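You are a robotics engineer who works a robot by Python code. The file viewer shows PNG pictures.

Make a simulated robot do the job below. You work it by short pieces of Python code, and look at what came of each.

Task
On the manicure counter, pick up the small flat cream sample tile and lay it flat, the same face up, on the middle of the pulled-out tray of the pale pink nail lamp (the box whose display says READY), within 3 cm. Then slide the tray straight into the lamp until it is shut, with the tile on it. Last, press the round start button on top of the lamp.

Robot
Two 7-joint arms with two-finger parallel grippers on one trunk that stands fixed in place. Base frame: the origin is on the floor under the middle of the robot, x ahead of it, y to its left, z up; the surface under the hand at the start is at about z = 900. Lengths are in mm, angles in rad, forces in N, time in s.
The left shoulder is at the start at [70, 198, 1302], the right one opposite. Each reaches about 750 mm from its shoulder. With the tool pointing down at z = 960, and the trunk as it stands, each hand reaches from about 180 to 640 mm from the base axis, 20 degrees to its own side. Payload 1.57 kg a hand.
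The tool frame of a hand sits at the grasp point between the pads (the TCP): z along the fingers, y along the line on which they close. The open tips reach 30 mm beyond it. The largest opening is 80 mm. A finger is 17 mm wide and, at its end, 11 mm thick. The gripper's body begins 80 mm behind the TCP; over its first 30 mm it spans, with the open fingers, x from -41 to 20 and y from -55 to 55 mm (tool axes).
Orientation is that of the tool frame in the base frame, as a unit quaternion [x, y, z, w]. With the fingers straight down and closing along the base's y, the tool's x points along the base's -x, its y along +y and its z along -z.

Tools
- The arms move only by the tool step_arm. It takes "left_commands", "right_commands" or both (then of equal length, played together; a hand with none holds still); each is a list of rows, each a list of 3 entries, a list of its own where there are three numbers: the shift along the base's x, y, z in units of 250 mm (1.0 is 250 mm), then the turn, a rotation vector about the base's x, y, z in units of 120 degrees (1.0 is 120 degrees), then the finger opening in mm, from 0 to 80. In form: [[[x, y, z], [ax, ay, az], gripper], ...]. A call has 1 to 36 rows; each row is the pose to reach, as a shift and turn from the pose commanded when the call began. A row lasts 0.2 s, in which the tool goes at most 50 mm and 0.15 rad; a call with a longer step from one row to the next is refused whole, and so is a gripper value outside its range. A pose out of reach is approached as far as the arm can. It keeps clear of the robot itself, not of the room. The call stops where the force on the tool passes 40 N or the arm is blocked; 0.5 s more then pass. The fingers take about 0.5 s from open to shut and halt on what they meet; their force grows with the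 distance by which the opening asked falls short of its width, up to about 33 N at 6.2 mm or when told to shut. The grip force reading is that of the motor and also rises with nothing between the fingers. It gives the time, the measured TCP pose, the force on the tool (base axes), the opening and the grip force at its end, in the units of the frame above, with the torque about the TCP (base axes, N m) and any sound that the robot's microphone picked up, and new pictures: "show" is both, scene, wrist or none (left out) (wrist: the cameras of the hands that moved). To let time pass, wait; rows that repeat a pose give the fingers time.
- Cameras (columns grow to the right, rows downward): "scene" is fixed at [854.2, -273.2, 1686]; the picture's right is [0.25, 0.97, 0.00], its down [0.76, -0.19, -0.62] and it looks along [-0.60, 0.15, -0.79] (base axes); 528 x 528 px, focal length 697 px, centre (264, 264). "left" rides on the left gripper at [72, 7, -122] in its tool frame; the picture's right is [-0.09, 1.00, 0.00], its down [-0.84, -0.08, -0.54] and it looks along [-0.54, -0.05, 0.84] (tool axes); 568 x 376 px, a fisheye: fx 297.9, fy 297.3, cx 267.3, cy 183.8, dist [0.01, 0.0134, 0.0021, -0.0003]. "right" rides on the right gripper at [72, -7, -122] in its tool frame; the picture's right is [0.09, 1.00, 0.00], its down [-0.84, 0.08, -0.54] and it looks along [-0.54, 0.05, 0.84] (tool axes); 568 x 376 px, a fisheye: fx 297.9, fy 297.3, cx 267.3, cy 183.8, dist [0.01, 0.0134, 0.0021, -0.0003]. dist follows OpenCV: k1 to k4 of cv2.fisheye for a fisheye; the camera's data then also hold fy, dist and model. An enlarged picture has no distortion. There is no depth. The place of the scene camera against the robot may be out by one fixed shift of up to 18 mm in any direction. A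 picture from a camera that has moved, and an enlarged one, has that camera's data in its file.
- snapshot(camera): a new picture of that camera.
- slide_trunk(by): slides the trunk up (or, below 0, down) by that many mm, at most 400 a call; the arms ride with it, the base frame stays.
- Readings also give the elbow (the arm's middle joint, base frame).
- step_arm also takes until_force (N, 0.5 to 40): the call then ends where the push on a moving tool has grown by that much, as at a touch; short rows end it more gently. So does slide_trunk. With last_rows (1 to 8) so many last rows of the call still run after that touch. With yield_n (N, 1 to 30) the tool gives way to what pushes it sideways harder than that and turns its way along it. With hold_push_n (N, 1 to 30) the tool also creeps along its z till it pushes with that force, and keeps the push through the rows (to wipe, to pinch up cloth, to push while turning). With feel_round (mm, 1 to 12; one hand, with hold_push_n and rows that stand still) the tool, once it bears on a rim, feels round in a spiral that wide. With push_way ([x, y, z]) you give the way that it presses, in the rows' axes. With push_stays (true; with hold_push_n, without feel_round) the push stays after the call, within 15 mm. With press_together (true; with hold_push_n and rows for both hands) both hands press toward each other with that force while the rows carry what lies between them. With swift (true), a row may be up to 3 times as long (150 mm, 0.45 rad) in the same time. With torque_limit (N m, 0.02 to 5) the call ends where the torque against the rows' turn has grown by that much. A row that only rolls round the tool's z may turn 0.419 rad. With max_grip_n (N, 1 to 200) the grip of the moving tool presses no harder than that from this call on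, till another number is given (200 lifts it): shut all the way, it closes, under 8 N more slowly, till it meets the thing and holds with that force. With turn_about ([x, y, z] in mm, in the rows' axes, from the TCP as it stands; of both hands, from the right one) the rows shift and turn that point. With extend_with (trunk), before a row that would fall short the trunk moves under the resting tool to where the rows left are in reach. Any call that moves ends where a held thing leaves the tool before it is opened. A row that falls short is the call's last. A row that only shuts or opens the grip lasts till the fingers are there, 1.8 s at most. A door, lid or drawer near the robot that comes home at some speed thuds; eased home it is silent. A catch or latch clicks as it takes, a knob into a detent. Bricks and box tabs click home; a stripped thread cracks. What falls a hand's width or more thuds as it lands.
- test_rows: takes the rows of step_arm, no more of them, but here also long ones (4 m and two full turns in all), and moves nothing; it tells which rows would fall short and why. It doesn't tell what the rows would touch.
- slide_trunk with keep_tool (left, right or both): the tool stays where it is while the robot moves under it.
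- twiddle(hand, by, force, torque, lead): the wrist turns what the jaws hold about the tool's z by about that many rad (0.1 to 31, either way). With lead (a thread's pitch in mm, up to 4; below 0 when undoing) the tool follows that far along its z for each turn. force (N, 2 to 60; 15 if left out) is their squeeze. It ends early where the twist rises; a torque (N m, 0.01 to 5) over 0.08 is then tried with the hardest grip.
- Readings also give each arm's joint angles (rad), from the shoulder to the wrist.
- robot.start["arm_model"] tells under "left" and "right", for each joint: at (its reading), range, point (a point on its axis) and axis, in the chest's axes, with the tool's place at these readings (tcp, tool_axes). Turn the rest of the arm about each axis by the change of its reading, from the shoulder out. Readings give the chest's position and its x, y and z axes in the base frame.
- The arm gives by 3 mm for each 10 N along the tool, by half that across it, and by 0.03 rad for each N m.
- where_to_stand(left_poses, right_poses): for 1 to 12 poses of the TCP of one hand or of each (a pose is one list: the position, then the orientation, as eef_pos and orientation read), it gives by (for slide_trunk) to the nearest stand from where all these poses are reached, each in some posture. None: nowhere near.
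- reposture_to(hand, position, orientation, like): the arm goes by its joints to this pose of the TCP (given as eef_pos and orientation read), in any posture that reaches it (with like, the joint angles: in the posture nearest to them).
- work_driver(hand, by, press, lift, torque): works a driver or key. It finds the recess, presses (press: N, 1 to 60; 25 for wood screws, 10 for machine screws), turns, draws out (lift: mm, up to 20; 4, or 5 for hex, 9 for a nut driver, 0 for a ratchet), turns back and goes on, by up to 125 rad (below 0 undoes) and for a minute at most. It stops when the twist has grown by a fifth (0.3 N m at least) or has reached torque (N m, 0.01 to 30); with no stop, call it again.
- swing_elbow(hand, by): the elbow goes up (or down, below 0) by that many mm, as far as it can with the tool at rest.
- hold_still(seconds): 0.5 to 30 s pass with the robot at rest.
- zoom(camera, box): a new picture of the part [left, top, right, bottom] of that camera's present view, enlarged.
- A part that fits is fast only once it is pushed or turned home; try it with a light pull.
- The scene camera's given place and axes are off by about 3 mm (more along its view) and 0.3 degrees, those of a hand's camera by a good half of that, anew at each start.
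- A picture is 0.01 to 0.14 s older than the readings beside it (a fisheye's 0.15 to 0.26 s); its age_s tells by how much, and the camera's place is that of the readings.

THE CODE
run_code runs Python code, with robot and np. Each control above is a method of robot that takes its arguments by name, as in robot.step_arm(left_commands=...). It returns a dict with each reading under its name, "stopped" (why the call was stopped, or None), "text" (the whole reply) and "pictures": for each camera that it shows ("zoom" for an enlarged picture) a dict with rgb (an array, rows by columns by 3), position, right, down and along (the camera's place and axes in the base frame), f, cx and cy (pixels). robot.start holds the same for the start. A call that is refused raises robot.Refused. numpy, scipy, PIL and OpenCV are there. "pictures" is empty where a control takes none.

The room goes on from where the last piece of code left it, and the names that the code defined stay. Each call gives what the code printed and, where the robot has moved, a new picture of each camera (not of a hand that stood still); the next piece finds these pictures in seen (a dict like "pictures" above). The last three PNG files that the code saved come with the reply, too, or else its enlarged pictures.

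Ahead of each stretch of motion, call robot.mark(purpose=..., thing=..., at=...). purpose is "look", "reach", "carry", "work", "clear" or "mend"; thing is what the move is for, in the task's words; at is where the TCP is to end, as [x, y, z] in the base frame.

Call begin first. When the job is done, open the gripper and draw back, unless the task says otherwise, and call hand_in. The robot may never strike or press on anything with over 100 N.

Request:
begin()

```text
The code runs in /workdir/runs/start0.
clock: 0.0
left_eef_pos: [448.9, 39.6, 1175.1]
left_orientation: [0.0, 1.0, -0.001, -0.001]
left_force: [0.1, 0.6, -0.3]
left_ft_torque: [-0.02, 0.02, -0.01]
left_finger_gap: 79.6
left_finger_force: 0.1
left_joint angles: [1.367, 0.408, -1.077, 1.827, 1.48, -2.012, 1.353]
left_elbow: [307.3, 273.6, 1266.8]
right_eef_pos: [392.8, -334.3, 1277.4]
right_orientation: [0.0, 1.0, 0.0, 0.0]
right_force: [-0.7, 0.2, 0.1]
right_ft_torque: [0.01, 0.04, 0.01]
right_finger_gap: 80.2
right_finger_force: 0.0
right_joint angles: [-0.093, 2.101, 0.48, 1.909, 2.196, -1.7, 0.536]
right_elbow: [106.4, -409.4, 1435.6]
trunk travel left (down, up): [-875.0, 65.0]
chest position: [3.1, -1.8, 1301.1]
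chest axes: [[1.0, -0.0002, -0.0024], [0.0002, 1.0, 0.0009], [0.0024, -0.0009, 1.0]]
at 0 s; pictures: scene, right, left
```

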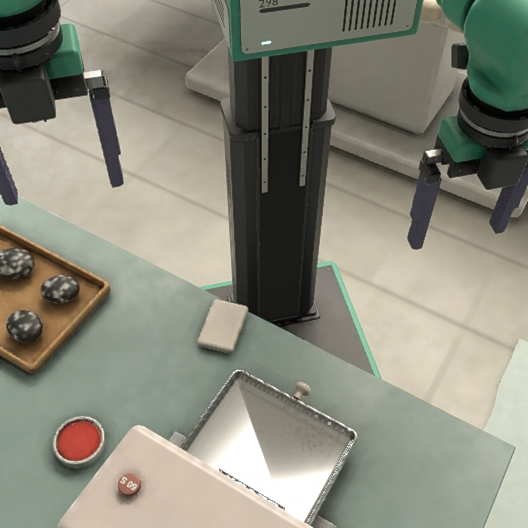

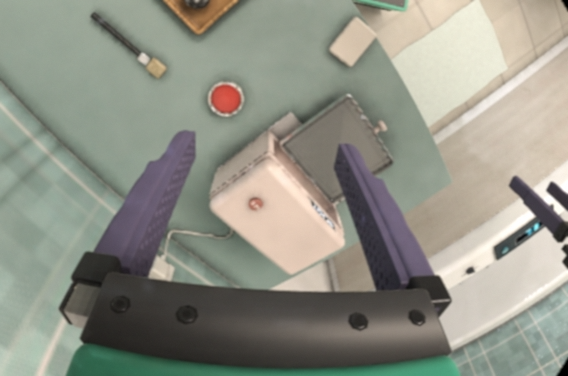

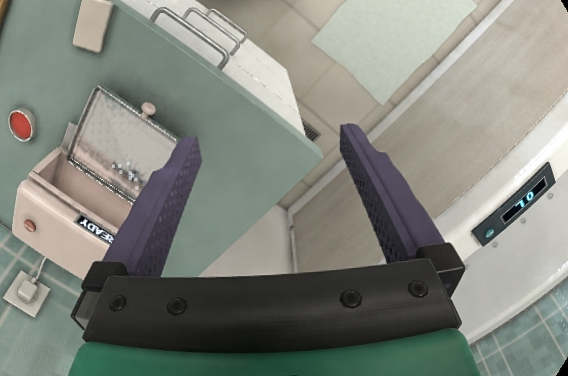

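```python
import cv2, json
from PIL import Image
S=robot.start
print(S.keys())
for k,p in S['pictures'].items():
    print(k,{a:(b if a!='rgb' else b.shape) for a,b in p.items()})
print(S['arm_model'])
z1=robot.zoom(camera='scene',box=[170,270,290,390])['pictures']['zoom']
z2=robot.zoom(camera='scene',box=[150,330,370,528])['pictures']['zoom']
z3=robot.zoom(camera='scene',box=[40,400,200,528])['pictures']['zoom']
for z in (z1,z2,z3): print({a:(b if a!='rgb' else b.shape) for a,b in z.items()})
```

```text
dict_keys(['stopped', 'text', 'clock', 'left_eef_pos', 'left_orientation', 'left_force', 'left_ft_torque', 'left_finger_gap', 'left_finger_force', 'left_joint angles', 'left_elbow', 'right_eef_pos', 'right_orientation', 'right_force', 'right_ft_torque', 'right_finger_gap', 'right_finger_force', 'right_joint angles', 'right_elbow', 'trunk travel left (down, up)', 'chest position', 'chest axes', 'pictures', 'arm_model'])
scene {'position': array([ 854.2, -273.2, 1686. ]), 'right': array([0.2468, 0.9691, 0.    ]), 'down': array([ 0.7638, -0.1945, -0.6154]), 'along': array([-0.5964,  0.1519, -0.7882]), 'f': 697.0, 'cx': 264.0, 'cy': 264.0, 'age_s': 0.086, 'rgb': (528, 528, 3)}
right {'position': array([ 321.7, -340.8, 1399. ]), 'right': array([-0.0911,  0.9958,  0.0023]), 'down': array([0.8373, 0.0754, 0.5415]), 'along': array([ 0.5391,  0.0512, -0.8407]), 'f': 297.9, 'cx': 267.3, 'cy': 183.8, 'fy': 297.3, 'dist': array([ 0.01  ,  0.0134,  0.0021, -0.0003]), 'model': 'fisheye', 'age_s': 0.214, 'rgb': (376, 568, 3)}
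left {'position': array([ 377.2,   45.3, 1296.4]), 'right': array([ 0.0926,  0.9957, -0.    ]), 'down': array([ 0.8368, -0.0778,  0.5421]), 'along': array([ 0.5398, -0.0502, -0.8403]), 'f': 297.9, 'cx': 267.3, 'cy': 183.8, 'fy': 297.3, 'dist': array([ 0.01  ,  0.0134,  0.0021, -0.0003]), 'model': 'fisheye', 'age_s': 0.175, 'rgb': (376, 568, 3)}
{'left': {'at': [1.36642, 0.40771, -1.07757, 1.82788, 1.48074, -2.01184, 1.35263], 'range': [[-1.15192, 2.96706], [-0.40143, 2.56563], [-2.56563, 2.56563], [0.03491, 2.51327], [-2.86234, 2.86234], [-2.00713, 2.00713], [-3.00197, 3.00197]], 'point': [[66.8, 134.8, 0.3], [66.8, 199.6, 0.3], [134.2, 229.3, -13.5], [303.7, 276.2, -34.9], [348.6, 200.6, 2.1], [442.3, 41.9, 85.3], [442.5, 41.8, 30.3]], 'axis': [[0.0, -1.0, 0.0009], [0.2006, 0.0009, 0.9797], [-0.8993, -0.3964, 0.1846], [0.0072, -0.4355, -0.9002], [-0.1941, 0.8825, -0.4285], [-0.9763, -0.2162, -0.0031], [-0.0034, 0.0011, 1.0]], 'slides': [False, False, False, False, False, False, False], 'tcp': [443.0, 41.6, -124.7], 'tool_axes': [[-1.0, 0.0003, -0.0034], [0.0003, 1.0, -0.0011], [0.0034, -0.0011, -1.0]]}, 'right': {'at': [-0.09303, 2.1019, 0.48066, 1.90852, 2.19545, -1.69978, 0.53599], 'range': [[-1.15192, 2.96706], [-0.40143, 2.56563], [-2.56563, 2.56563], [0.03491, 2.51327], [-2.86234, 2.86234], [-2.00713, 2.00713], [-3.00197, 3.00197]], 'point': [[66.8, -132.3, 0.6], [66.8, -197.1, 0.7], [70.3, -261.7, 38.5], [103.8, -405.9, 135.7], [191.2, -380.1, 163.8], [385.8, -331.2, 189.4], [386.0, -331.3, 134.4]], 'axis': [[0.0, -1.0, 0.0009], [-0.9959, 0.0001, 0.0905], [0.0458, -0.8618, 0.5052], [-0.3912, 0.4499, 0.8029], [0.852, 0.5068, 0.1313], [0.5109, -0.8596, 0.0022], [0.0034, -0.0005, -1.0]], 'slides': [False, False, False, False, False, False, False], 'tcp': [386.5, -331.3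, -20.6], 'tool_axes': [[-1.0, -0.0004, -0.0034], [-0.0004, 1.0, -0.0005], [0.0034, -0.0005, -1.0]]}}
{'position': array([ 854.2, -273.2, 1686. ]), 'right': array([0.2468, 0.9691, 0.    ]), 'down': array([ 0.7638, -0.1945, -0.6154]), 'along': array([-0.5964,  0.1519, -0.7882]), 'f': 3066.6, 'cx': 413.6, 'cy': -26.4, 'age_s': 0.086, 'rgb': (528, 528, 3)}
{'position': array([ 854.2, -273.2, 1686. ]), 'right': array([0.2468, 0.9691, 0.    ]), 'down': array([ 0.7638, -0.1945, -0.6154]), 'along': array([-0.5964,  0.1519, -0.7882]), 'f': 1672.7, 'cx': 273.6, 'cy': -105.6, 'age_s': 0.086, 'rgb': (528, 528, 3)}
{'position': array([ 854.2, -273.2, 1686. ]), 'right': array([0.2468, 0.9691, 0.    ]), 'down': array([ 0.7638, -0.1945, -0.6154]), 'along': array([-0.5964,  0.1519, -0.7882]), 'f': 2299.9, 'cx': 739.2, 'cy': -343.2, 'age_s': 0.086, 'rgb': (528, 528, 3)}
at 0 s; pictures: 002_zoom.png, 003_zoom.png, 004_zoom.png
```

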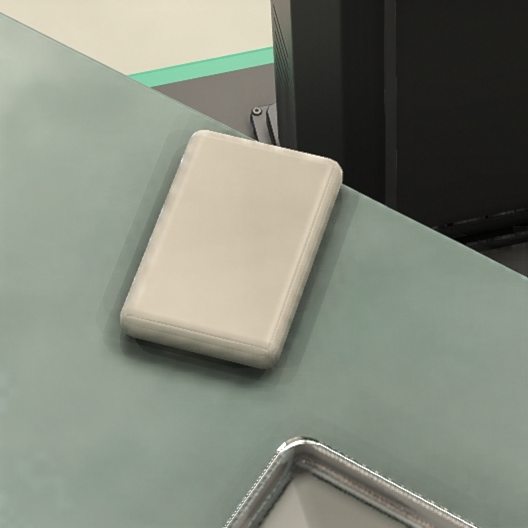

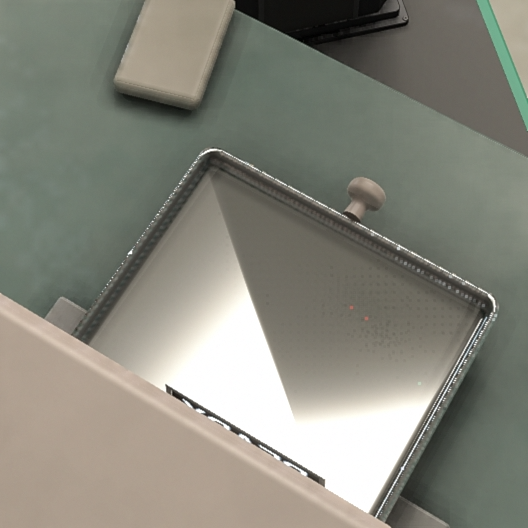

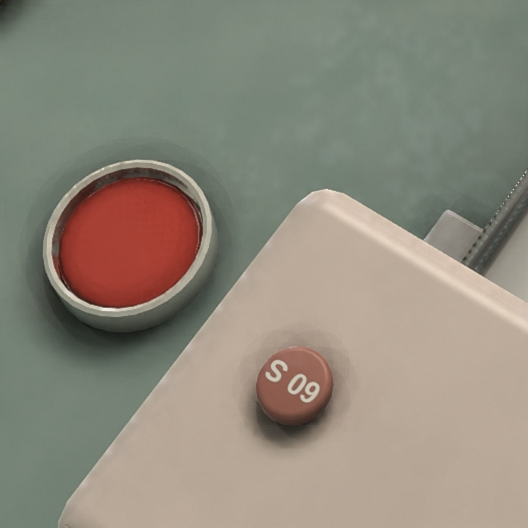

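```python
zr=robot.zoom(camera='right',box=[200,0,420,220])['pictures']['zoom']
zl=robot.zoom(camera='left',box=[0,0,200,200])['pictures']['zoom']
zl2=robot.zoom(camera='left',box=[0,100,200,300])['pictures']['zoom']
for z in (zr,zl,zl2): print({a:(b if a!='rgb' else b.shape) for a,b in z.items()})
```

```text
{'position': array([ 321.7, -340.8, 1399. ]), 'right': array([-0.0911,  0.9958,  0.0023]), 'down': array([0.8373, 0.0754, 0.5415]), 'along': array([ 0.5391,  0.0512, -0.8407]), 'f': 620.2, 'cx': 164.1, 'cy': 485.0, 'age_s': 0.214, 'rgb': (568, 568, 3)}
{'position': array([ 377.2,   45.3, 1296.4]), 'right': array([ 0.0926,  0.9957, -0.    ]), 'down': array([ 0.8368, -0.0778,  0.5421]), 'along': array([ 0.5398, -0.0502, -0.8403]), 'f': 461.6, 'cx': 674.0, 'cy': 499.1, 'age_s': 0.175, 'rgb': (568, 568, 3)}
{'position': array([ 377.2,   45.3, 1296.4]), 'right': array([ 0.0926,  0.9957, -0.    ]), 'down': array([ 0.8368, -0.0778,  0.5421]), 'along': array([ 0.5398, -0.0502, -0.8403]), 'f': 529.3, 'cx': 689.6, 'cy': 238.3, 'age_s': 0.175, 'rgb': (568, 568, 3)}
at 0 s; pictures: 005_zoom.png, 006_zoom.png, 007_zoom.png
```

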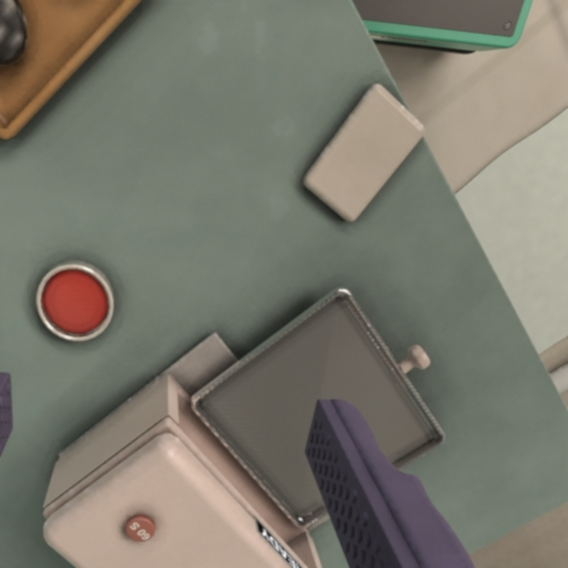

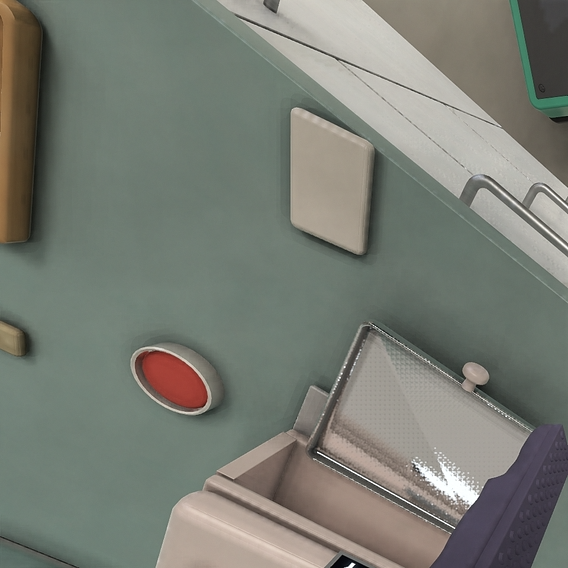

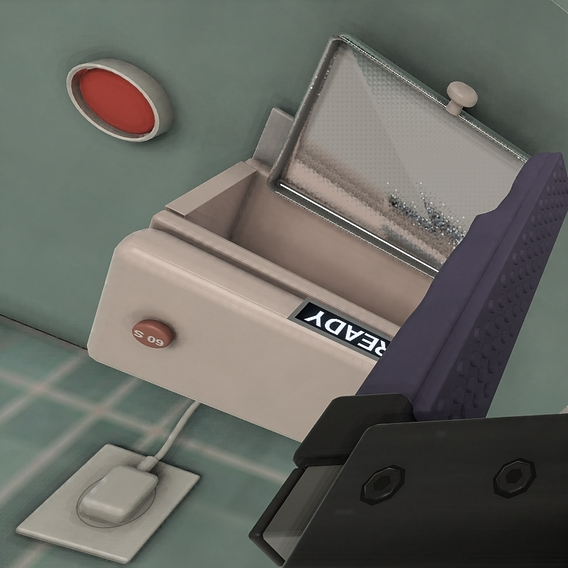

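```python
def ray(p,u,v):
    if p.get('model')=='fisheye':
        K=np.array([[p['f'],0,p['cx']],[0,p['fy'],p['cy']],[0,0,1.]])
        x,y=cv2.fisheye.undistortPoints(np.array([[[u,v]]],float),K,np.array(p['dist'],float))[0,0]
    else:
        x,y=(u-p['cx'])/p['f'],(v-p['cy'])/p['f']
    d=x*np.array(p['right'])+y*np.array(p['down'])+np.array(p['along'])
    return np.array(p['position'],float),d/np.linalg.norm(d)
def tri(*obs):
    A=np.zeros((3,3));b=np.zeros(3);rs=[ray(*o) for o in obs]
    for o,d in rs:
        M=np.eye(3)-np.outer(d,d);A+=M;b+=M@o
    X=np.linalg.solve(A,b)
    return X,[round(float(np.linalg.norm(np.cross(X-o,d))),1) for o,d in rs]
def onz(p,u,v,z):
    o,d=ray(p,u,v);return o+d*(z-o[2])/d[2]
def proj(p,X):
    r=np.array(X,float)-p['position'];c=np.array([r@p['right'],r@p['down'],r@p['along']])
    if p.get('model')=='fisheye':
        K=np.array([[p['f'],0,p['cx']],[0,p['fy'],p['cy']],[0,0,1.]])
        return cv2.fisheye.distortPoints(np.array([[c[:2]/c[2]]]),K,np.array(p['dist'],float))[0,0]
    return np.array([p['cx']+p['f']*c[0]/c[2],p['cy']+p['f']*c[1]/c[2]])
np.set_printoptions(precision=1,suppress=True)
F={'tA':[(z1,197,128),(zr,376,84),(zl,292,107)],
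'tB':[(z1,344,160),(zr,425,128),(zl,375,144)],
'tC':[(z1,275,352),(zr,352,222),(zl,364,256)],
'tD':[(z1,120,318),(zr,303,182),(zl,291,226)],
'FL':[(z2,211,149),(zr,344,289),(zl,366,322)],
'FR':[(z2,498,304),(zr,445,437)],
'BL':[(zr,192,400),(zl,310,453)],
'knob':[(z2,367,191),(zr,420,356),(zl,476,372)],
'btn':[(z3,294,382),(zr,140,528),(zl2,151,335)],
'dish':[(z3,129,238),(zr,75,300),(zl,175,379)]}
for k,o in F.items():
    print(k,tri(*o), tri(*o[1:]) if len(o)>2 else '')
```

```text
tA (array([ 305. , -200. ,  903.9]), [2.9, 3.3, 2.9]) (array([ 305.3, -198.1,  905.2]), [2.6, 2.6])
tB (array([ 327. , -157.5,  900.3]), [3.7, 3.1, 2.8]) (array([ 327.7, -155.4,  899.8]), [2.2, 2.2])
tC (array([ 391.4, -193.8,  904. ]), [3.6, 3.0, 2.7]) (array([ 392.1, -191.9,  903.2]), [2.1, 2.1])
tD (array([ 368.2, -236.4,  905. ]), [2.9, 3.0, 2.4]) (array([ 368.5, -234.5,  905.7]), [2.2, 2.2])
FL (array([ 434.4, -196.3,  929.2]), [3.1, 3.3, 2.5]) (array([ 434.3, -194.2,  930.5]), [2.3, 2.3])
FR (array([551. , -82.1, 933.2]), [3.3, 3.3]) 
BL (array([ 536.8, -296.7,  927.4]), [1.4, 1.4]) 
knob (array([ 478.9, -125. ,  932.2]), [4.1, 3.9, 3.1]) (array([ 479. , -122.6,  933.1]), [2.7, 2.7])
btn (array([ 588.9, -334.6, 1037.6]), [2.7, 3.0, 2.5]) (array([ 589.1, -332.9, 1037.6]), [2.3, 2.3])
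dish (array([ 467.7, -398.4,  905.3]), [2.7, 3.1, 2.5]) (array([ 468.2, -396.9,  905. ]), [2.4, 2.4])
at 0 s; pictures: none, as the robot has not moved
```

```python
zr2=robot.zoom(camera='right',box=[200,120,360,280])['pictures']['zoom']
zl3=robot.zoom(camera='left',box=[0,120,130,250])['pictures']['zoom']
zl4=robot.zoom(camera='left',box=[80,70,180,170])['pictures']['zoom']
```

```text
at 0 s; pictures: 008_zoom.png, 009_zoom.png, 010_zoom.png
```

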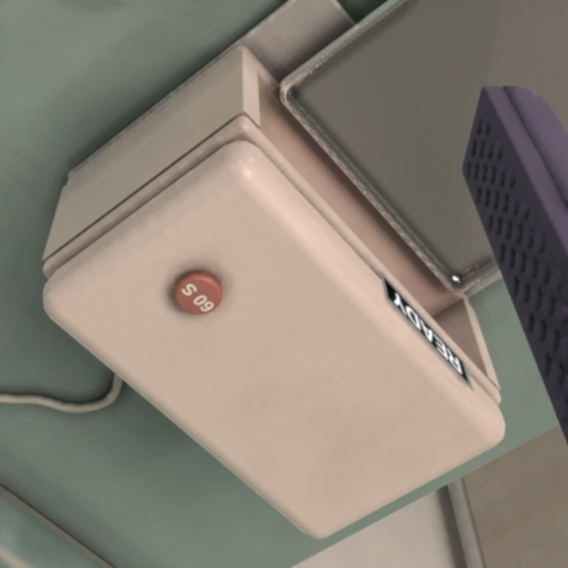

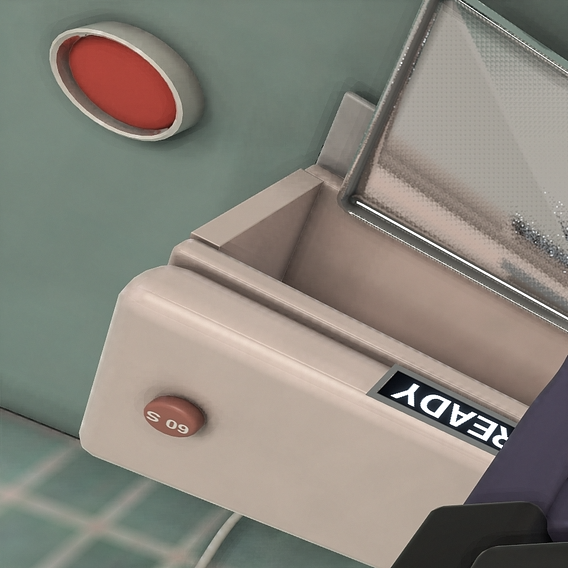

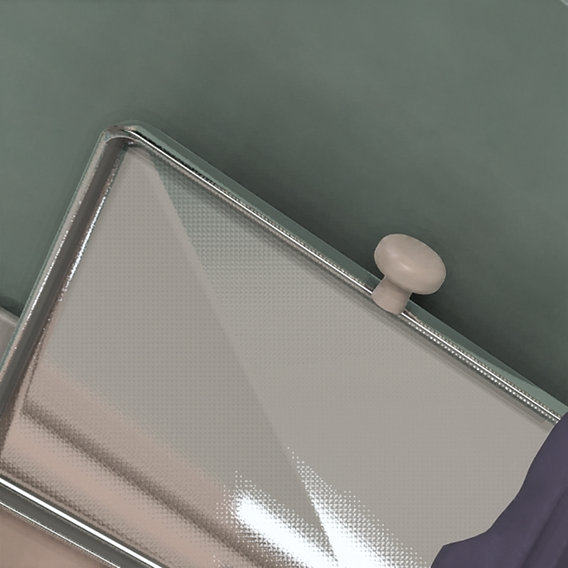

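```python
G={'wall_bot_outer':[(zr2,243,45),(zl3,302,169)],
'wall_top_outer':[(zr2,244,113),(zl3,191,235)],
'wall_top_inner':[(zr2,259,127),(zl3,219,248)],
'disp_top_left':[(zr2,386,297),(zl3,368,394)],
'disp_bot_left':[(zr2,382,272),(zl3,392,364)],
'btn':[(zr2,198,293),(zl3,170,418)],
'BL':[(zr2,281,91),(zl3,342,203)],
'rail_front_outer':[(zr,216,333),(zl3,347,92)],
'knob':[(zr,420,356),(zl4,411,263)],
'knobroot':[(zr,403,368),(zl4,388,302)],
}
for k,o in G.items(): print(k,tri(*o))
for n,uv in {'top_FL':(245,172),'top_BL':(48,300),'top_BR':(320,538),'top_FR':(503,432)}.items(): print(n,onz(zr2,*uv,1028))
print('BR',onz(zr2,459,293,929),'BL',onz(zr2,281,91,929),'FL',onz(zr,344,289,929),'FR',onz(zr,445,437,929))
print('scene FL,FR',onz(z2,211,149,929),onz(z2,498,304,929), onz(z2,76,335,929),onz(z2,388,520,929))
for z in (890,895,900):
    print(z,'edge',onz(zr,353,0,z),onz(zr,455,192,z),onz(zr,566,418,z),'| L',onz(zl,205,0,z),onz(zl,566,293,z))
print('tile bottom', tri((z1,272,369),(zr,352,222)))
```

```text
wall_bot_outer (array([ 519.1, -318.1,  917.6]), [1.7, 1.7])
wall_top_outer (array([ 520.2, -318. ,  990.9]), [2.9, 2.9])
wall_top_inner (array([ 527.9, -310.4,  989.7]), [2.3, 2.3])
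disp_top_left (array([ 591.2, -245.4, 1027.7]), [2.3, 2.3])
disp_bot_left (array([ 589.7, -245.1, 1008.6]), [3.0, 3.0])
btn (array([ 588.9, -332.9, 1037.9]), [2.5, 2.5])
BL (array([ 536.7, -296.7,  929.3]), [2.5, 2.5])
rail_front_outer (array([ 484.4, -281.9,  905.5]), [2.6, 2.6])
knob (array([ 479.3, -122.7,  933.3]), [2.3, 2.3])
knobroot (array([ 490.2, -133.3,  933.8]), [2.3, 2.3])
top_FL [ 533. -317. 1028.]
top_BL [ 609.7 -402.  1028. ]
top_BR [ 763.1 -252.8 1028. ]
top_FR [ 674.1 -170.3 1028. ]
BR [ 659.8 -177.2  929. ] BL [ 539.7 -296.7  929. ] FL [ 437.  -193.8  929. ] FR [552.6 -76.2 929. ]
scene FL,FR [ 434.1 -199.4  929. ] [550.8 -84.3 929. ] [ 516.2 -284.2  929. ] [ 635.8 -165.1  929. ]
890 edge [ 263.9 -221.7  890. ] [ 368.5 -116.5  890. ] [542.6  49.5 890. ] | L [ 246.4 -233.3  890. ] [431.5 -48.  890. ]
895 edge [ 264.5 -222.9  895. ] [ 368.1 -118.7  895. ] [540.4  45.7 895. ] | L [ 248.  -229.8  895. ] [430.8 -46.8 895. ]
900 edge [ 265.1 -224.1  900. ] [ 367.6 -120.9  900. ] [538.3  41.8 900. ] | L [ 249.6 -226.4  900. ] [430.1 -45.7 900. ]
tile bottom (array([ 394.6, -196.1,  905.5]), [3.4, 3.4])
at 0 s; pictures: none, as the robot has not moved
```

```python
from scipy.spatial.transform import Rotation as R, Slerp
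from scipy.interpolate import CubicSpline, PchipInterpolator
U=np.array([1,-1,0])/2**.5; W=np.array([1,1,0])/2**.5; Z=np.array([0,0,1.])
def uw(u,w,z): return u*U+w*W+z*Z
def touw(p): p=np.array(p); return np.array([p@U,p@W,p[2]])
R0=R.from_quat([0,1,0,0])
def ori(yaw,tilt=0):
    # tilt>0: fingers point forward (along the yawed x), body leans back toward the robot
    return R.from_euler('z',yaw,degrees=True)*R.from_euler('y',-tilt,degrees=True)*R0
cur={'p':np.array(S['right_eef_pos'],float),'R':R.from_quat(S['right_orientation']),'g':80.}
def mkrows(poses):
    return [[list(map(float,(p-cur['p'])/250)),list(map(float,(r*cur['R'].inv()).as_rotvec()/np.radians(120))),float(g)] for p,r,g in poses]
def path(wps,vmax=40,wmax=0.12,ease=True):
    P=np.array([cur['p']]+[w[0] for w in wps],float); Rs=[cur['R']]+[w[1] for w in wps]; Gs=[cur['g']]+[w[2] for w in wps]
    d=[max(np.linalg.norm(P[i+1]-P[i])/vmax,(Rs[i+1]*Rs[i].inv()).magnitude()/wmax,1e-3) for i in range(len(wps))]
    t=np.r_[0,np.cumsum(d)]; f=PchipInterpolator(t,P) if len(wps)>1 else (lambda s:P[0]+(P[1]-P[0])*s/t[-1])
    sl=Slerp(t,R.concatenate(Rs))
    for n in range(max(1,int(np.ceil(t[-1]))),37):
        x=np.arange(1,n+1)/n
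        s=(0.3*x+0.7*(3*x**2-2*x**3) if ease else x)*t[-1]; s=np.clip(s,0,t[-1])
        ps=[(np.array(f(si)),sl(si),float(np.interp(si,t,Gs))) for si in s]
        pp=[(cur['p'],cur['R'],0)]+ps
        if all(np.linalg.norm(pp[i+1][0]-pp[i][0])<=vmax*1.15 and (pp[i+1][1]*pp[i][1].inv()).magnitude()<=wmax*1.15 for i in range(n)): return ps
    raise Exception('too long')
def run(poses,**kw):
    r=robot.step_arm(right_commands=mkrows(poses),**kw)
    if r['stopped'] is None: cur.update(p=np.array(poses[-1][0]),R=poses[-1][1],g=poses[-1][2])
    else: cur.update(p=np.array(r['right_eef_pos'],float),R=R.from_quat(r['right_orientation']),g=poses[-1][2])
    print('stopped:',r['stopped']); print({k:v for k,v in r.items() if k.startswith('right') or k=='clock'})
    return r
print(ori(-45,15).as_matrix()[:,2].round(2)*100)
tile=np.array([348,-196,905.])
tests=[(tile+[0,0,95],ori(-29),70),(tile+[0,0,25],ori(-29),70),(tile+[0,0,95],ori(-29),48),(uw(518,253,1000),ori(-45),48),(uw(518,253,950),ori(-45),48),
 (uw(518,253,1000),ori(-45),60),(uw(395,252,995),ori(-45,10),0),(uw(395,252,953),ori(-45,10),0),(uw(556,252,953),ori(-45,12),0),(uw(530,252,1090),ori(-45,12),0),
 (np.array([589,-333,1095.]),ori(-45,0),0),(np.array([589,-333,1062.]),ori(-45,0),0)]
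print(robot.test_rows(right_commands=mkrows(tests))['text'])
print('back',touw(onz(zr2,68,178,915)),touw(onz(zr2,44,262,990)))
```

```text
[ 18. -18. -97.]
right hand would fall short: row 4, 5, 6, 7, 8, 9, 10, 11, 12 (row 4: joint 1, 2 at its end (1 is at the shoulder); short by 49.0 mm and 0.07 rad; another posture of the arm reaches the last pose; with extend_with the robot looks for a place from which the rows are in reach)
back [720.3 142.6 915. ] [725.1 145.3 990. ]
at 0 s; pictures: scene
```

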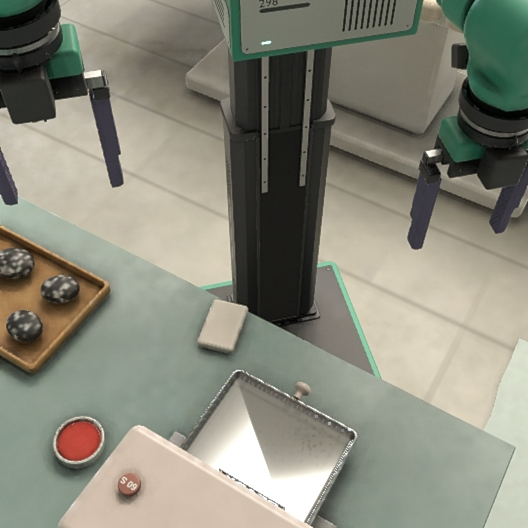

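```python
from scipy.optimize import least_squares
np.set_printoptions(precision=2,suppress=True)
CP=np.array(S['chest position']); CA=np.array(S['chest axes']).T
def fk(q,side='right',dz=0):
    m=S['arm_model'][side]; Rm=np.eye(3); t=np.zeros(3); pts=[]
    for i in range(7):
        p=np.array(m['point'][i]);a=np.array(m['axis'][i]);a=a/np.linalg.norm(a)
        pts.append(Rm@p+t)
        Ri=R.from_rotvec(a*(q[i]-m['at'][i])).as_matrix()
        t=Rm@(p-Ri@p)+t; Rm=Rm@Ri
    tcp=Rm@np.array(m['tcp'])+t; T=Rm@np.array(m['tool_axes']).T
    c=CP+[0,0,dz]
    return CA@tcp+c,R.from_matrix(CA@T),np.array([CA@x+c for x in pts])
q0=np.array(S['right_joint angles']); print(fk(q0)[0],fk(q0)[1].as_quat(),fk(q0)[2][3])
rng=np.array(S['arm_model']['right']['range'])
def ik(p,r,qi,wq=0.3,dz=0,qref=None):
    qref=qi if qref is None else qref
    def f(q):
        a,b,_=fk(q,dz=dz); return np.r_[a-p,200*(b*r.inv()).as_rotvec(),wq*(q-qref)]
    s=least_squares(f,np.clip(qi,rng[:,0]+.02,rng[:,1]-.02),bounds=(rng[:,0]+.01,rng[:,1]-.01))
    return s.x,np.linalg.norm(s.fun[:6])
q=q0.copy()
for p,r,g in tests:
    for_q,e=ik(p,r,q); q=for_q; print(p,q,round(e,1),fk(q)[2][3])
print()
q=np.array([0.9,0.8,0.9,1.6,1.5,-1.5,0.5])
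rs=np.random.RandomState(0)
for k in range(25):
    qi=rs.uniform(rng[:,0],rng[:,1]); q,e=ik(*tests[4][:2],qi,wq=0.02)
    if e<1: print(q,fk(q)[2][3])
```

```text
[ 389.26 -333.12 1278.88] [-0.  1.  0. -0.] [ 107.13 -407.97 1435.98]
[ 348. -196. 1000.] [-0.89  2.19  0.46  2.43  1.43 -0.95  1.81] 0.0 [ 205.98 -395.42 1379.27]
[ 348. -196.  930.] [-1.14  2.31  0.42  2.29  1.2  -0.77  1.95] 0.0 [ 241.74 -375.27 1352.07]
[ 348. -196. 1000.] [-0.88  2.2   0.45  2.43  1.43 -0.94  1.81] 0.0 [ 206.93 -393.56 1382.22]
[ 545.18 -187.38 1000.  ] [-1.14  2.56  0.71  1.66  1.89 -0.87  1.61] 33.0 [ 277.04 -322.05 1373.  ]
[ 545.18 -187.38  950.  ] [-1.14  2.56  0.58  1.74  1.8  -0.67  1.7 ] 55.2 [ 276.48 -324.5  1370.3 ]
[ 545.18 -187.38 1000.  ] [-1.14  2.56  0.71  1.66  1.89 -0.87  1.61] 33.0 [ 277.04 -322.05 1373.  ]
[ 457.5  -101.12  995.  ] [-1.14  2.56  0.77  2.1   1.42 -0.94  2.25] 29.8 [ 277.19 -321.02 1374.31]
[ 457.5  -101.12  953.  ] [-1.14  2.56  0.63  2.12  1.3  -0.78  2.32] 49.2 [ 276.76 -323.43 1371.41]
[ 571.34 -214.96  953.  ] [-1.14  2.56  0.52  1.75  1.51 -0.65  1.89] 55.0 [ 276.14 -325.65 1369.22]
[ 552.96 -196.58 1090.  ] [-1.14  2.56  0.94  1.62  1.71 -1.21  1.71] 1.8 [ 277.26 -318.41 1378.33]
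[ 589. -333. 1095.] [-1.14  2.56  0.74  1.08  2.17 -1.22  1.04] 16.0 [ 277.13 -321.53 1373.65]
[ 589. -333. 1062.] [-1.14  2.56  0.65  1.15  2.19 -1.09  1.05] 22.2 [ 276.82 -323.15 1371.72]

[ 1.14  0.5  -1.2   0.82 -1.95  1.42 -2.08] [ 284.41 -295.46 1212.96]
[ 1.4   0.56 -1.8   1.29  1.52 -1.23  1.54] [ 291.57 -308.92 1257.62]
[ 0.71  0.   -0.26  1.08  0.18 -1.77  1.02] [ 253.56 -192.89 1129.98]
[ 1.54  0.45 -2.19  0.83 -1.13  1.1  -2.08] [ 303.66 -288.27 1278.55]
[ 0.81 -0.39  0.77  1.21  2.37  1.67 -2.84] [ 256.66 -121.42 1152.19]
[ 0.86 -0.39  0.5   0.9  -0.62 -1.63  0.68] [ 265.22 -115.88 1166.83]
[ 0.86 -0.39  0.5   0.9  -0.62 -1.63  0.68] [ 265.22 -115.88 1166.83]
[ 0.82  0.29 -0.36  0.93 -2.68  1.67 -2.26] [ 264.85 -261.1  1155.53]
[ 0.75  0.21 -0.57  1.16  0.53 -1.74  1.2 ] [ 255.36 -236.89 1136.12]
[ 0.78  0.22 -0.2   0.97 -2.85  1.71 -2.32] [ 261.02 -247.11 1145.5 ]
[ 1.48  0.48 -2.04  0.81 -1.26  1.15 -2.07] [ 301.   -292.08 1268.73]
[ 0.72  0.08 -0.38  1.11  0.31 -1.77  1.09] [ 253.6  -209.5  1130.25]
[ 0.72 -0.17  0.42  1.13  2.74  1.76 -2.66] [ 252.74 -168.24 1131.76]
[ 1.58  0.43 -2.3   0.84 -1.03  1.07 -2.1 ] [ 305.48 -284.92 1285.46]
[ 0.86 -0.39  0.5   0.9  -0.62 -1.63  0.68] [ 265.22 -115.88 1166.83]
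at 0 s; pictures: none, as the robot has not moved
```

```python
hov=np.array([348,-196,1030.])
for qi in ([1.0,0.9,-1.2,2.0,1.3,-1.5,1.8],[0.8,1.0,-1.3,2.0,1.3,-1.3,1.8],[0.6,0.6,-0.9,2.0,0.9,-1.5,1.8],[1.3,1.0,-1.8,2.0,1.3,-1.2,1.8]):
    qh,e=ik(hov,ori(-29),np.array(qi),wq=0.5); print('HOVER',qh,round(e,1),fk(qh)[2][3])
    q=qh.copy()
    for p,r,g in tests[1:]:
        q,e=ik(p,r,q); print('   ',p,q,round(e,1),fk(q)[2][3])
    for s in np.linspace(0,1,6):
        a,b,pts=fk(q0+(qh-q0)*s); print('   path',a,b.as_matrix()[:,2],pts[3],pts[5])
```

```text
HOVER [ 0.96  1.24 -1.22  2.46  1.27 -1.57  1.68] 0.0 [ 161.11 -427.24 1249.22]
    [ 348. -196.  930.] [ 0.78  1.15 -1.4   2.27  0.97 -1.36  1.66] 0.0 [ 163.01 -415.68 1214.72]
    [ 348. -196. 1000.] [ 0.9   1.23 -1.28  2.41  1.17 -1.51  1.68] 0.0 [ 160.72 -424.97 1239.54]
    [ 545.18 -187.38 1000.  ] [ 1.17  0.59 -1.29  1.37  1.24 -1.56  1.52] 0.0 [ 277.62 -316.59 1222.89]
    [ 545.18 -187.38  950.  ] [ 1.11  0.55 -1.33  1.27  1.2  -1.45  1.49] 0.0 [ 276.25 -305.69 1205.63]
    [ 545.18 -187.38 1000.  ] [ 1.17  0.59 -1.29  1.37  1.24 -1.56  1.52] 0.0 [ 277.63 -316.62 1222.98]
    [ 457.5  -101.12  995.  ] [ 1.06  0.61 -1.39  1.91  0.98 -1.67  2.03] 0.0 [ 264.31 -320.41 1198.44]
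    [ 457.5  -101.12  953.  ] [ 1.    0.59 -1.45  1.83  0.91 -1.57  2.02] 0.0 [ 259.53 -315.51 1184.77]
    [ 571.34 -214.96  953.  ] [ 1.12  0.56 -1.41  1.29  1.02 -1.38  1.55] 0.0 [ 275.51 -308.72 1207.47]
    [ 552.96 -196.58 1090.  ] [ 1.31  0.66 -1.28  1.58  1.15 -1.71  1.64] 0.0 [ 278.45 -330.81 1253.77]
    [ 589. -333. 1095.] [ 1.44  0.57 -1.24  0.82  1.31 -1.68  1.  ] 0.0 [ 293.25 -312.21 1280.54]
    [ 589. -333. 1062.] [ 1.38  0.57 -1.25  0.81  1.3  -1.61  1.  ] 0.0 [ 292.42 -310.58 1267.14]
   path [ 389.26 -333.12 1278.88] [-0.  0. -1.] [ 107.13 -407.97 1435.98] [ 389.32 -333.42 1488.88]
   path [ 370.45 -379.66 1217.04] [-0.03 -0.01 -1.  ] [  86.44 -431.47 1395.45] [ 376.93 -377.55 1426.93]
   path [ 358.14 -379.82 1148.75] [-0.07  0.   -1.  ] [  82.34 -445.4  1349.24] [ 372.43 -380.18 1358.27]
   path [ 355.49 -339.62 1089.52] [-0.08  0.01 -1.  ] [  95.52 -448.96 1304.97] [ 373.21 -342.05 1298.76]
   path [ 355.63 -272.57 1049.59] [-0.06  0.01 -1.  ] [ 123.45 -442.47 1269.84] [ 368.84 -274.43 1259.16]
   path [ 348. -196. 1030.] [-0. -0. -1.] [ 161.11 -427.24 1249.22] [ 347.93 -196.03 1240.  ]
HOVER [ 0.95  1.24 -1.21  2.46  1.27 -1.57  1.68] 0.0 [ 160.92 -427.11 1248.34]
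    [ 348. -196.  930.] [ 0.77  1.15 -1.39  2.27  0.97 -1.36  1.66] 0.0 [ 162.51 -415.55 1213.84]
    [ 348. -196. 1000.] [ 0.89  1.22 -1.27  2.41  1.17 -1.51  1.67] 0.0 [ 160.44 -424.84 1238.67]
    [ 545.18 -187.38 1000.  ] [ 1.17  0.59 -1.28  1.37  1.24 -1.56  1.52] 0.0 [ 277.45 -316.31 1222.04]
    [ 545.18 -187.38  950.  ] [ 1.1   0.55 -1.32  1.27  1.19 -1.45  1.49] 0.0 [ 276.02 -305.44 1204.86]
    [ 545.18 -187.38 1000.  ] [ 1.17  0.59 -1.28  1.37  1.24 -1.56  1.52] 0.0 [ 277.47 -316.34 1222.13]
    [ 457.5  -101.12  995.  ] [ 1.05  0.61 -1.38  1.91  0.98 -1.67  2.03] 0.0 [ 263.89 -320.09 1197.28]
    [ 457.5  -101.12  953.  ] [ 1.    0.59 -1.44  1.83  0.91 -1.58  2.02] 0.0 [ 259.03 -315.25 1183.7 ]
    [ 571.34 -214.96  953.  ] [ 1.12  0.56 -1.4   1.29  1.01 -1.38  1.55] 0.0 [ 275.29 -308.5  1206.73]
    [ 552.96 -196.58 1090.  ] [ 1.3   0.66 -1.28  1.58  1.15 -1.72  1.64] 0.0 [ 278.42 -330.51 1252.83]
    [ 589. -333. 1095.] [ 1.43  0.57 -1.23  0.82  1.31 -1.68  1.  ] 0.0 [ 293.3  -312.04 1280.16]
    [ 589. -333. 1062.] [ 1.38  0.56 -1.24  0.81  1.3  -1.62  1.  ] 0.0 [ 292.44 -310.42 1266.77]
   path [ 389.26 -333.12 1278.88] [-0.  0. -1.] [ 107.13 -407.97 1435.98] [ 389.32 -333.42 1488.88]
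   path [ 370.49 -379.54 1217.  ] [-0.03 -0.01 -1.  ] [  86.63 -431.48 1395.4 ] [ 377.09 -377.34 1426.88]
   path [ 358.16 -379.77 1148.75] [-0.07  0.   -1.  ] [  82.58 -445.4  1349.16] [ 372.6  -379.92 1358.26]
   path [ 355.42 -339.75 1089.52] [-0.09  0.01 -1.  ] [  95.66 -448.95 1304.79] [ 373.3  -341.89 1298.75]
   path [ 355.53 -272.79 1049.55] [-0.06  0.01 -1.  ] [ 123.42 -442.42 1269.4 ] [ 368.85 -274.42 1259.12]
   path [ 348. -196. 1030.] [-0.  0. -1.] [ 160.92 -427.11 1248.34] [ 347.93 -196.03 1240.  ]
HOVER [ 0.52  1.12 -0.77  2.45  1.17 -1.75  1.63] 0.0 [ 150.56 -414.78 1201.05]
    [ 348. -196.  930.] [ 0.38  1.04 -0.96  2.26  0.87 -1.52  1.56] 0.0 [ 138.48 -403.22 1172.06]
    [ 348. -196. 1000.] [ 0.47  1.11 -0.84  2.41  1.07 -1.68  1.61] 0.0 [ 145.78 -412.94 1193.66]
    [ 545.18 -187.38 1000.  ] [ 0.99  0.5  -1.    1.35  1.02 -1.7   1.45] 0.0 [ 270.97 -299.25 1188.88]
    [ 545.18 -187.38  950.  ] [ 0.94  0.47 -1.04  1.25  0.98 -1.57  1.41] 0.0 [ 267.13 -290.06 1175.12]
    [ 545.18 -187.38 1000.  ] [ 1.    0.5  -1.    1.35  1.02 -1.7   1.45] 0.0 [ 270.99 -299.32 1188.98]
    [ 457.5  -101.12  995.  ] [ 0.81  0.51 -1.11  1.88  0.78 -1.83  1.9 ] 0.0 [ 244.79 -299.42 1151.5 ]
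    [ 457.5  -101.12  953.  ] [ 0.76  0.5  -1.17  1.8   0.72 -1.72  1.88] 0.0 [ 237.01 -297.36 1141.59]
    [ 571.34 -214.96  953.  ] [ 0.96  0.49 -1.13  1.26  0.82 -1.49  1.46] 0.0 [ 266.55 -295.22 1178.08]
    [ 552.96 -196.58 1090.  ] [ 1.11  0.56 -1.01  1.56  0.95 -1.85  1.55] 0.0 [ 276.96 -312.42 1215.37]
    [ 589. -333. 1095.] [ 1.35  0.52 -1.    0.8   1.11 -1.75  0.97] 0.0 [ 296.02 -302.76 1266.13]
    [ 589. -333. 1062.] [ 1.29  0.51 -1.01  0.78  1.1  -1.68  0.96] 0.0 [ 294.24 -301.27 1252.91]
   path [ 389.26 -333.12 1278.88] [-0.  0. -1.] [ 107.13 -407.97 1435.98] [ 389.32 -333.42 1488.88]
   path [ 371.38 -375.61 1213.53] [-0.06 -0.02 -1.  ] [  94.25 -432.96 1389.89] [ 382.96 -370.86 1423.16]
   path [ 357.44 -377.41 1145.06] [-0.11 -0.03 -0.99] [  92.22 -446.53 1338.6 ] [ 379.6  -371.03 1353.79]
   path [ 351.52 -342.43 1085.81] [-0.12 -0.03 -0.99] [ 101.79 -447.84 1286.92] [ 377.25 -335.33 1294.11]
   path [ 350.9  -278.52 1045.65] [-0.09 -0.03 -1.  ] [ 122.03 -436.94 1239.69] [ 369.38 -272.27 1254.75]
   path [ 348. -196. 1030.] [-0. -0. -1.] [ 150.56 -414.78 1201.05] [ 347.94 -196.03 1240.  ]
HOVER [ 1.45  1.27 -1.72  2.46  1.34 -1.43  1.71] 0.0 [ 168.99 -429.34 1285.27]
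    [ 348. -196.  930.] [ 1.24  1.16 -1.88  2.28  1.05 -1.21  1.74] 0.0 [ 184.96 -417.04 1252.93]
    [ 348. -196. 1000.] [ 1.38  1.25 -1.77  2.42  1.24 -1.37  1.72] 0.0 [ 172.48 -426.93 1275.69]
    [ 545.18 -187.38 1000.  ] [ 1.4   0.62 -1.63  1.39  1.46 -1.39  1.56] 0.0 [ 285.38 -322.52 1263.37]
    [ 545.18 -187.38  950.  ] [ 1.32  0.57 -1.66  1.29  1.42 -1.29  1.53] 0.0 [ 287.15 -310.67 1242.52]
    [ 545.18 -187.38 1000.  ] [ 1.4   0.62 -1.63  1.39  1.46 -1.39  1.56] 0.0 [ 285.38 -322.52 1263.36]
    [ 457.5  -101.12  995.  ] [ 1.36  0.64 -1.71  1.93  1.17 -1.48  2.13] 0.0 [ 280.94 -326.41 1252.8 ]
    [ 457.5  -101.12  953.  ] [ 1.29  0.61 -1.77  1.85  1.09 -1.39  2.13] 0.0 [ 280.34 -319.49 1235.57]
    [ 571.34 -214.96  953.  ] [ 1.32  0.58 -1.72  1.31  1.22 -1.24  1.62] 0.0 [ 285.94 -312.91 1242.35]
    [ 552.96 -196.58 1090.  ] [ 1.55  0.7  -1.61  1.6   1.35 -1.55  1.7 ] 0.0 [ 279.32 -337.78 1297.1 ]
    [ 589. -333. 1095.] [ 1.55  0.6  -1.51  0.84  1.53 -1.6   1.02] 0.0 [ 291.84 -316.78 1298.9 ]
    [ 589. -333. 1062.] [ 1.49  0.59 -1.52  0.82  1.52 -1.53  1.02] 0.0 [ 292.18 -315.05 1285.19]
   path [ 389.26 -333.12 1278.88] [-0.  0. -1.] [ 107.13 -407.97 1435.98] [ 389.32 -333.42 1488.88]
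   path [ 368.11 -384.98 1217.37] [-0.01  0.02 -1.  ] [  77.73 -431.99 1395.29] [ 369.83 -388.23 1427.34]
   path [ 358.21 -379.09 1145.95] [-0.03  0.06 -1.  ] [  72.77 -446.01 1347.59] [ 365.09 -391.67 1355.46]
   path [ 360.19 -327.55 1086.97] [-0.05  0.09 -0.99] [  91.84 -449.28 1306.58] [ 370.7  -345.87 1295.91]
   path [ 360.42 -256.45 1050.27] [-0.04  0.07 -1.  ] [ 127.71 -442.9  1283.76] [ 369.38 -270.88 1259.59]
   path [ 348. -196. 1030.] [-0. -0. -1.] [ 168.99 -429.34 1285.27] [ 347.93 -196.03 1240.  ]
at 0 s; pictures: none, as the robot has not moved
```

```python
hov=np.array([348,-196,1000.])
qh,e=ik(hov,ori(-29),np.array([0.9,1.23,-1.28,2.41,1.17,-1.51,1.68]),wq=0.5)
robot.mark(purpose='reach',thing='cream sample tile',at=[348,-196,931])
r=robot.reposture_to(hand='right',position=hov.tolist(),orientation=ori(-29).as_quat().tolist(),like=qh.tolist())
print(r['text'])
cur.update(p=hov.copy(),R=ori(-29))
```

```text
clock: 3.4
left_eef_pos: [448.3, 39.1, 1174.0]
left_orientation: [0.0, 1.0, 0.0, -0.001]
left_force: [0.2, -0.8, 0.8]
left_ft_torque: [0.01, -0.02, -0.01]
left_finger_gap: 79.6
left_finger_force: 0.1
left_joint angles: [1.37, 0.405, -1.075, 1.824, 1.484, -2.016, 1.351]
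left_elbow: [306.9, 274.5, 1265.5]
right_eef_pos: [348.7, -196.5, 999.8]
right_orientation: [0.249, 0.969, 0.001, -0.002]
right_force: [-0.4, 0.8, -0.7]
right_ft_torque: [-0.05, 0.03, 0.0]
right_finger_gap: 80.2
right_finger_force: 0.0
right_joint angles: [0.843, 1.225, -1.215, 2.426, 1.169, -1.527, 1.669]
right_elbow: [159.4, -424.0, 1233.5]
trunk travel left (down, up): [-875.0, 65.0]
chest position: [3.9, -0.8, 1299.7]
chest axes: [[1.0, 0.0, -0.0025], [0.0, 1.0, 0.0006], [0.0025, -0.0006, 1.0]]
at 3 s; pictures: scene, right
```

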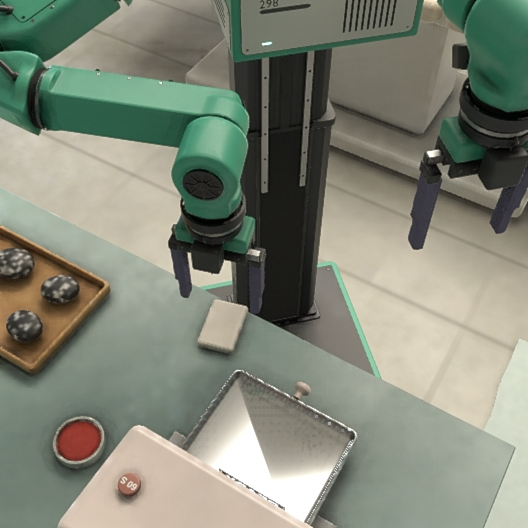

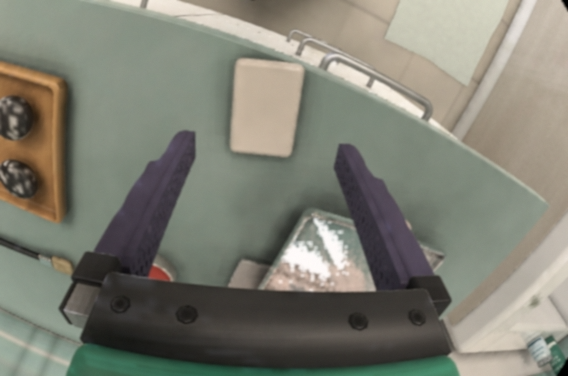

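```python
h1=seen['right']
zh=robot.zoom(camera='right',box=[200,40,340,180])['pictures']['zoom']
zs=robot.zoom(camera='scene',box=[160,230,290,360])['pictures']['zoom']
zl5=robot.zoom(camera='left',box=[50,0,150,100])['pictures']['zoom']
print({a:b for a,b in zh.items() if a!='rgb'})
```

```text
{'position': array([ 282.2, -166.9, 1121.9]), 'right': array([0.4 , 0.92, 0.  ]), 'down': array([ 0.77, -0.34,  0.54]), 'along': array([ 0.49, -0.21, -0.84]), 'f': 1089.4, 'cx': 272.4, 'cy': 581.9, 'age_s': 0.227}
at 3 s; pictures: 015_zoom.png, 016_zoom.png, 017_zoom.png
```

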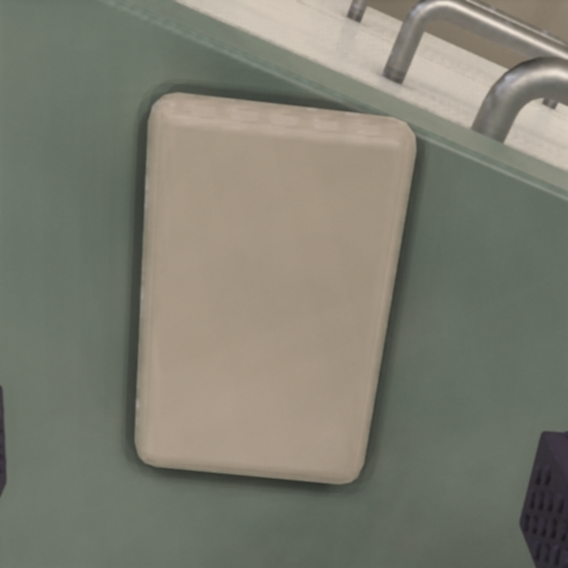

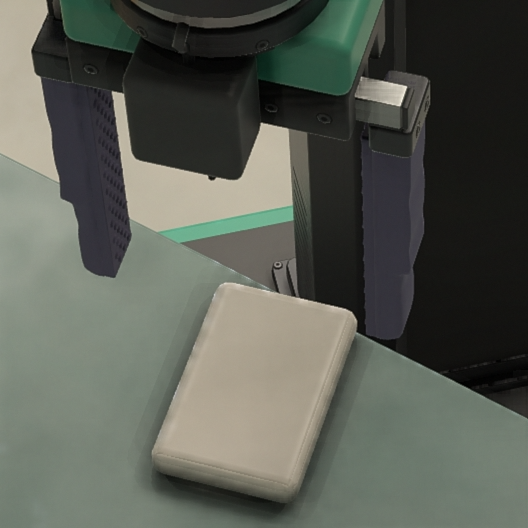

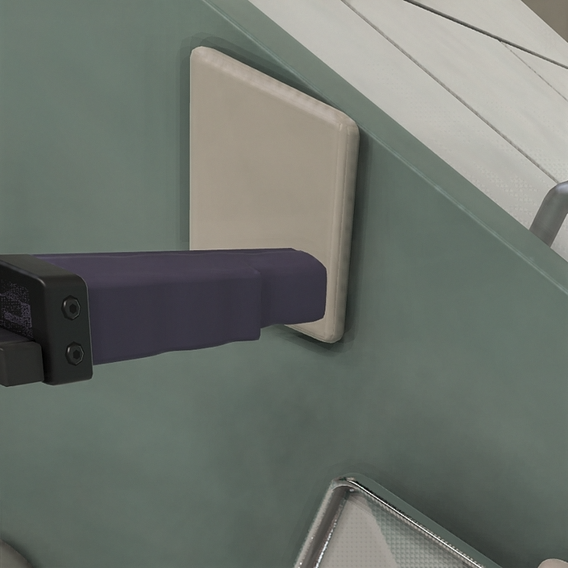

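```python
def sil(p,seed,thr=4):
    im=cv2.GaussianBlur(p['rgb'].astype(np.float32),(0,0),1.0)
    m=((im[...,0]-im[...,1])>thr).astype(np.uint8)
    m=cv2.morphologyEx(m,cv2.MORPH_OPEN,np.ones((5,5),np.uint8))
    n,lab=cv2.connectedComponents(m); mm=(lab==lab[seed[1],seed[0]]).astype(np.uint8)
    c=max(cv2.findContours(mm,cv2.RETR_EXTERNAL,cv2.CHAIN_APPROX_NONE)[0],key=len)[:,0]
    return c
cs={'zh':(zh,sil(zh,(270,300),0)),'z1':(z1,sil(z1,(230,240),0)),'zl':(zl,sil(zl,(330,180),0)),'zr':(zr,sil(zr,(360,150),0))}
ims=[]
for k,(p,c) in cs.items():
    im=p['rgb'].copy(); im[c[:,1],c[:,0]]=(255,0,0); ims.append(cv2.resize(im,(528,528))); print(k,len(c))
Image.fromarray(np.vstack([np.hstack(ims[:2]),np.hstack(ims[2:])])).save('sil.png')
```

```text
zh 1181
z1 1129
zl 370
zr 1310
at 3 s; pictures: sil.png
```

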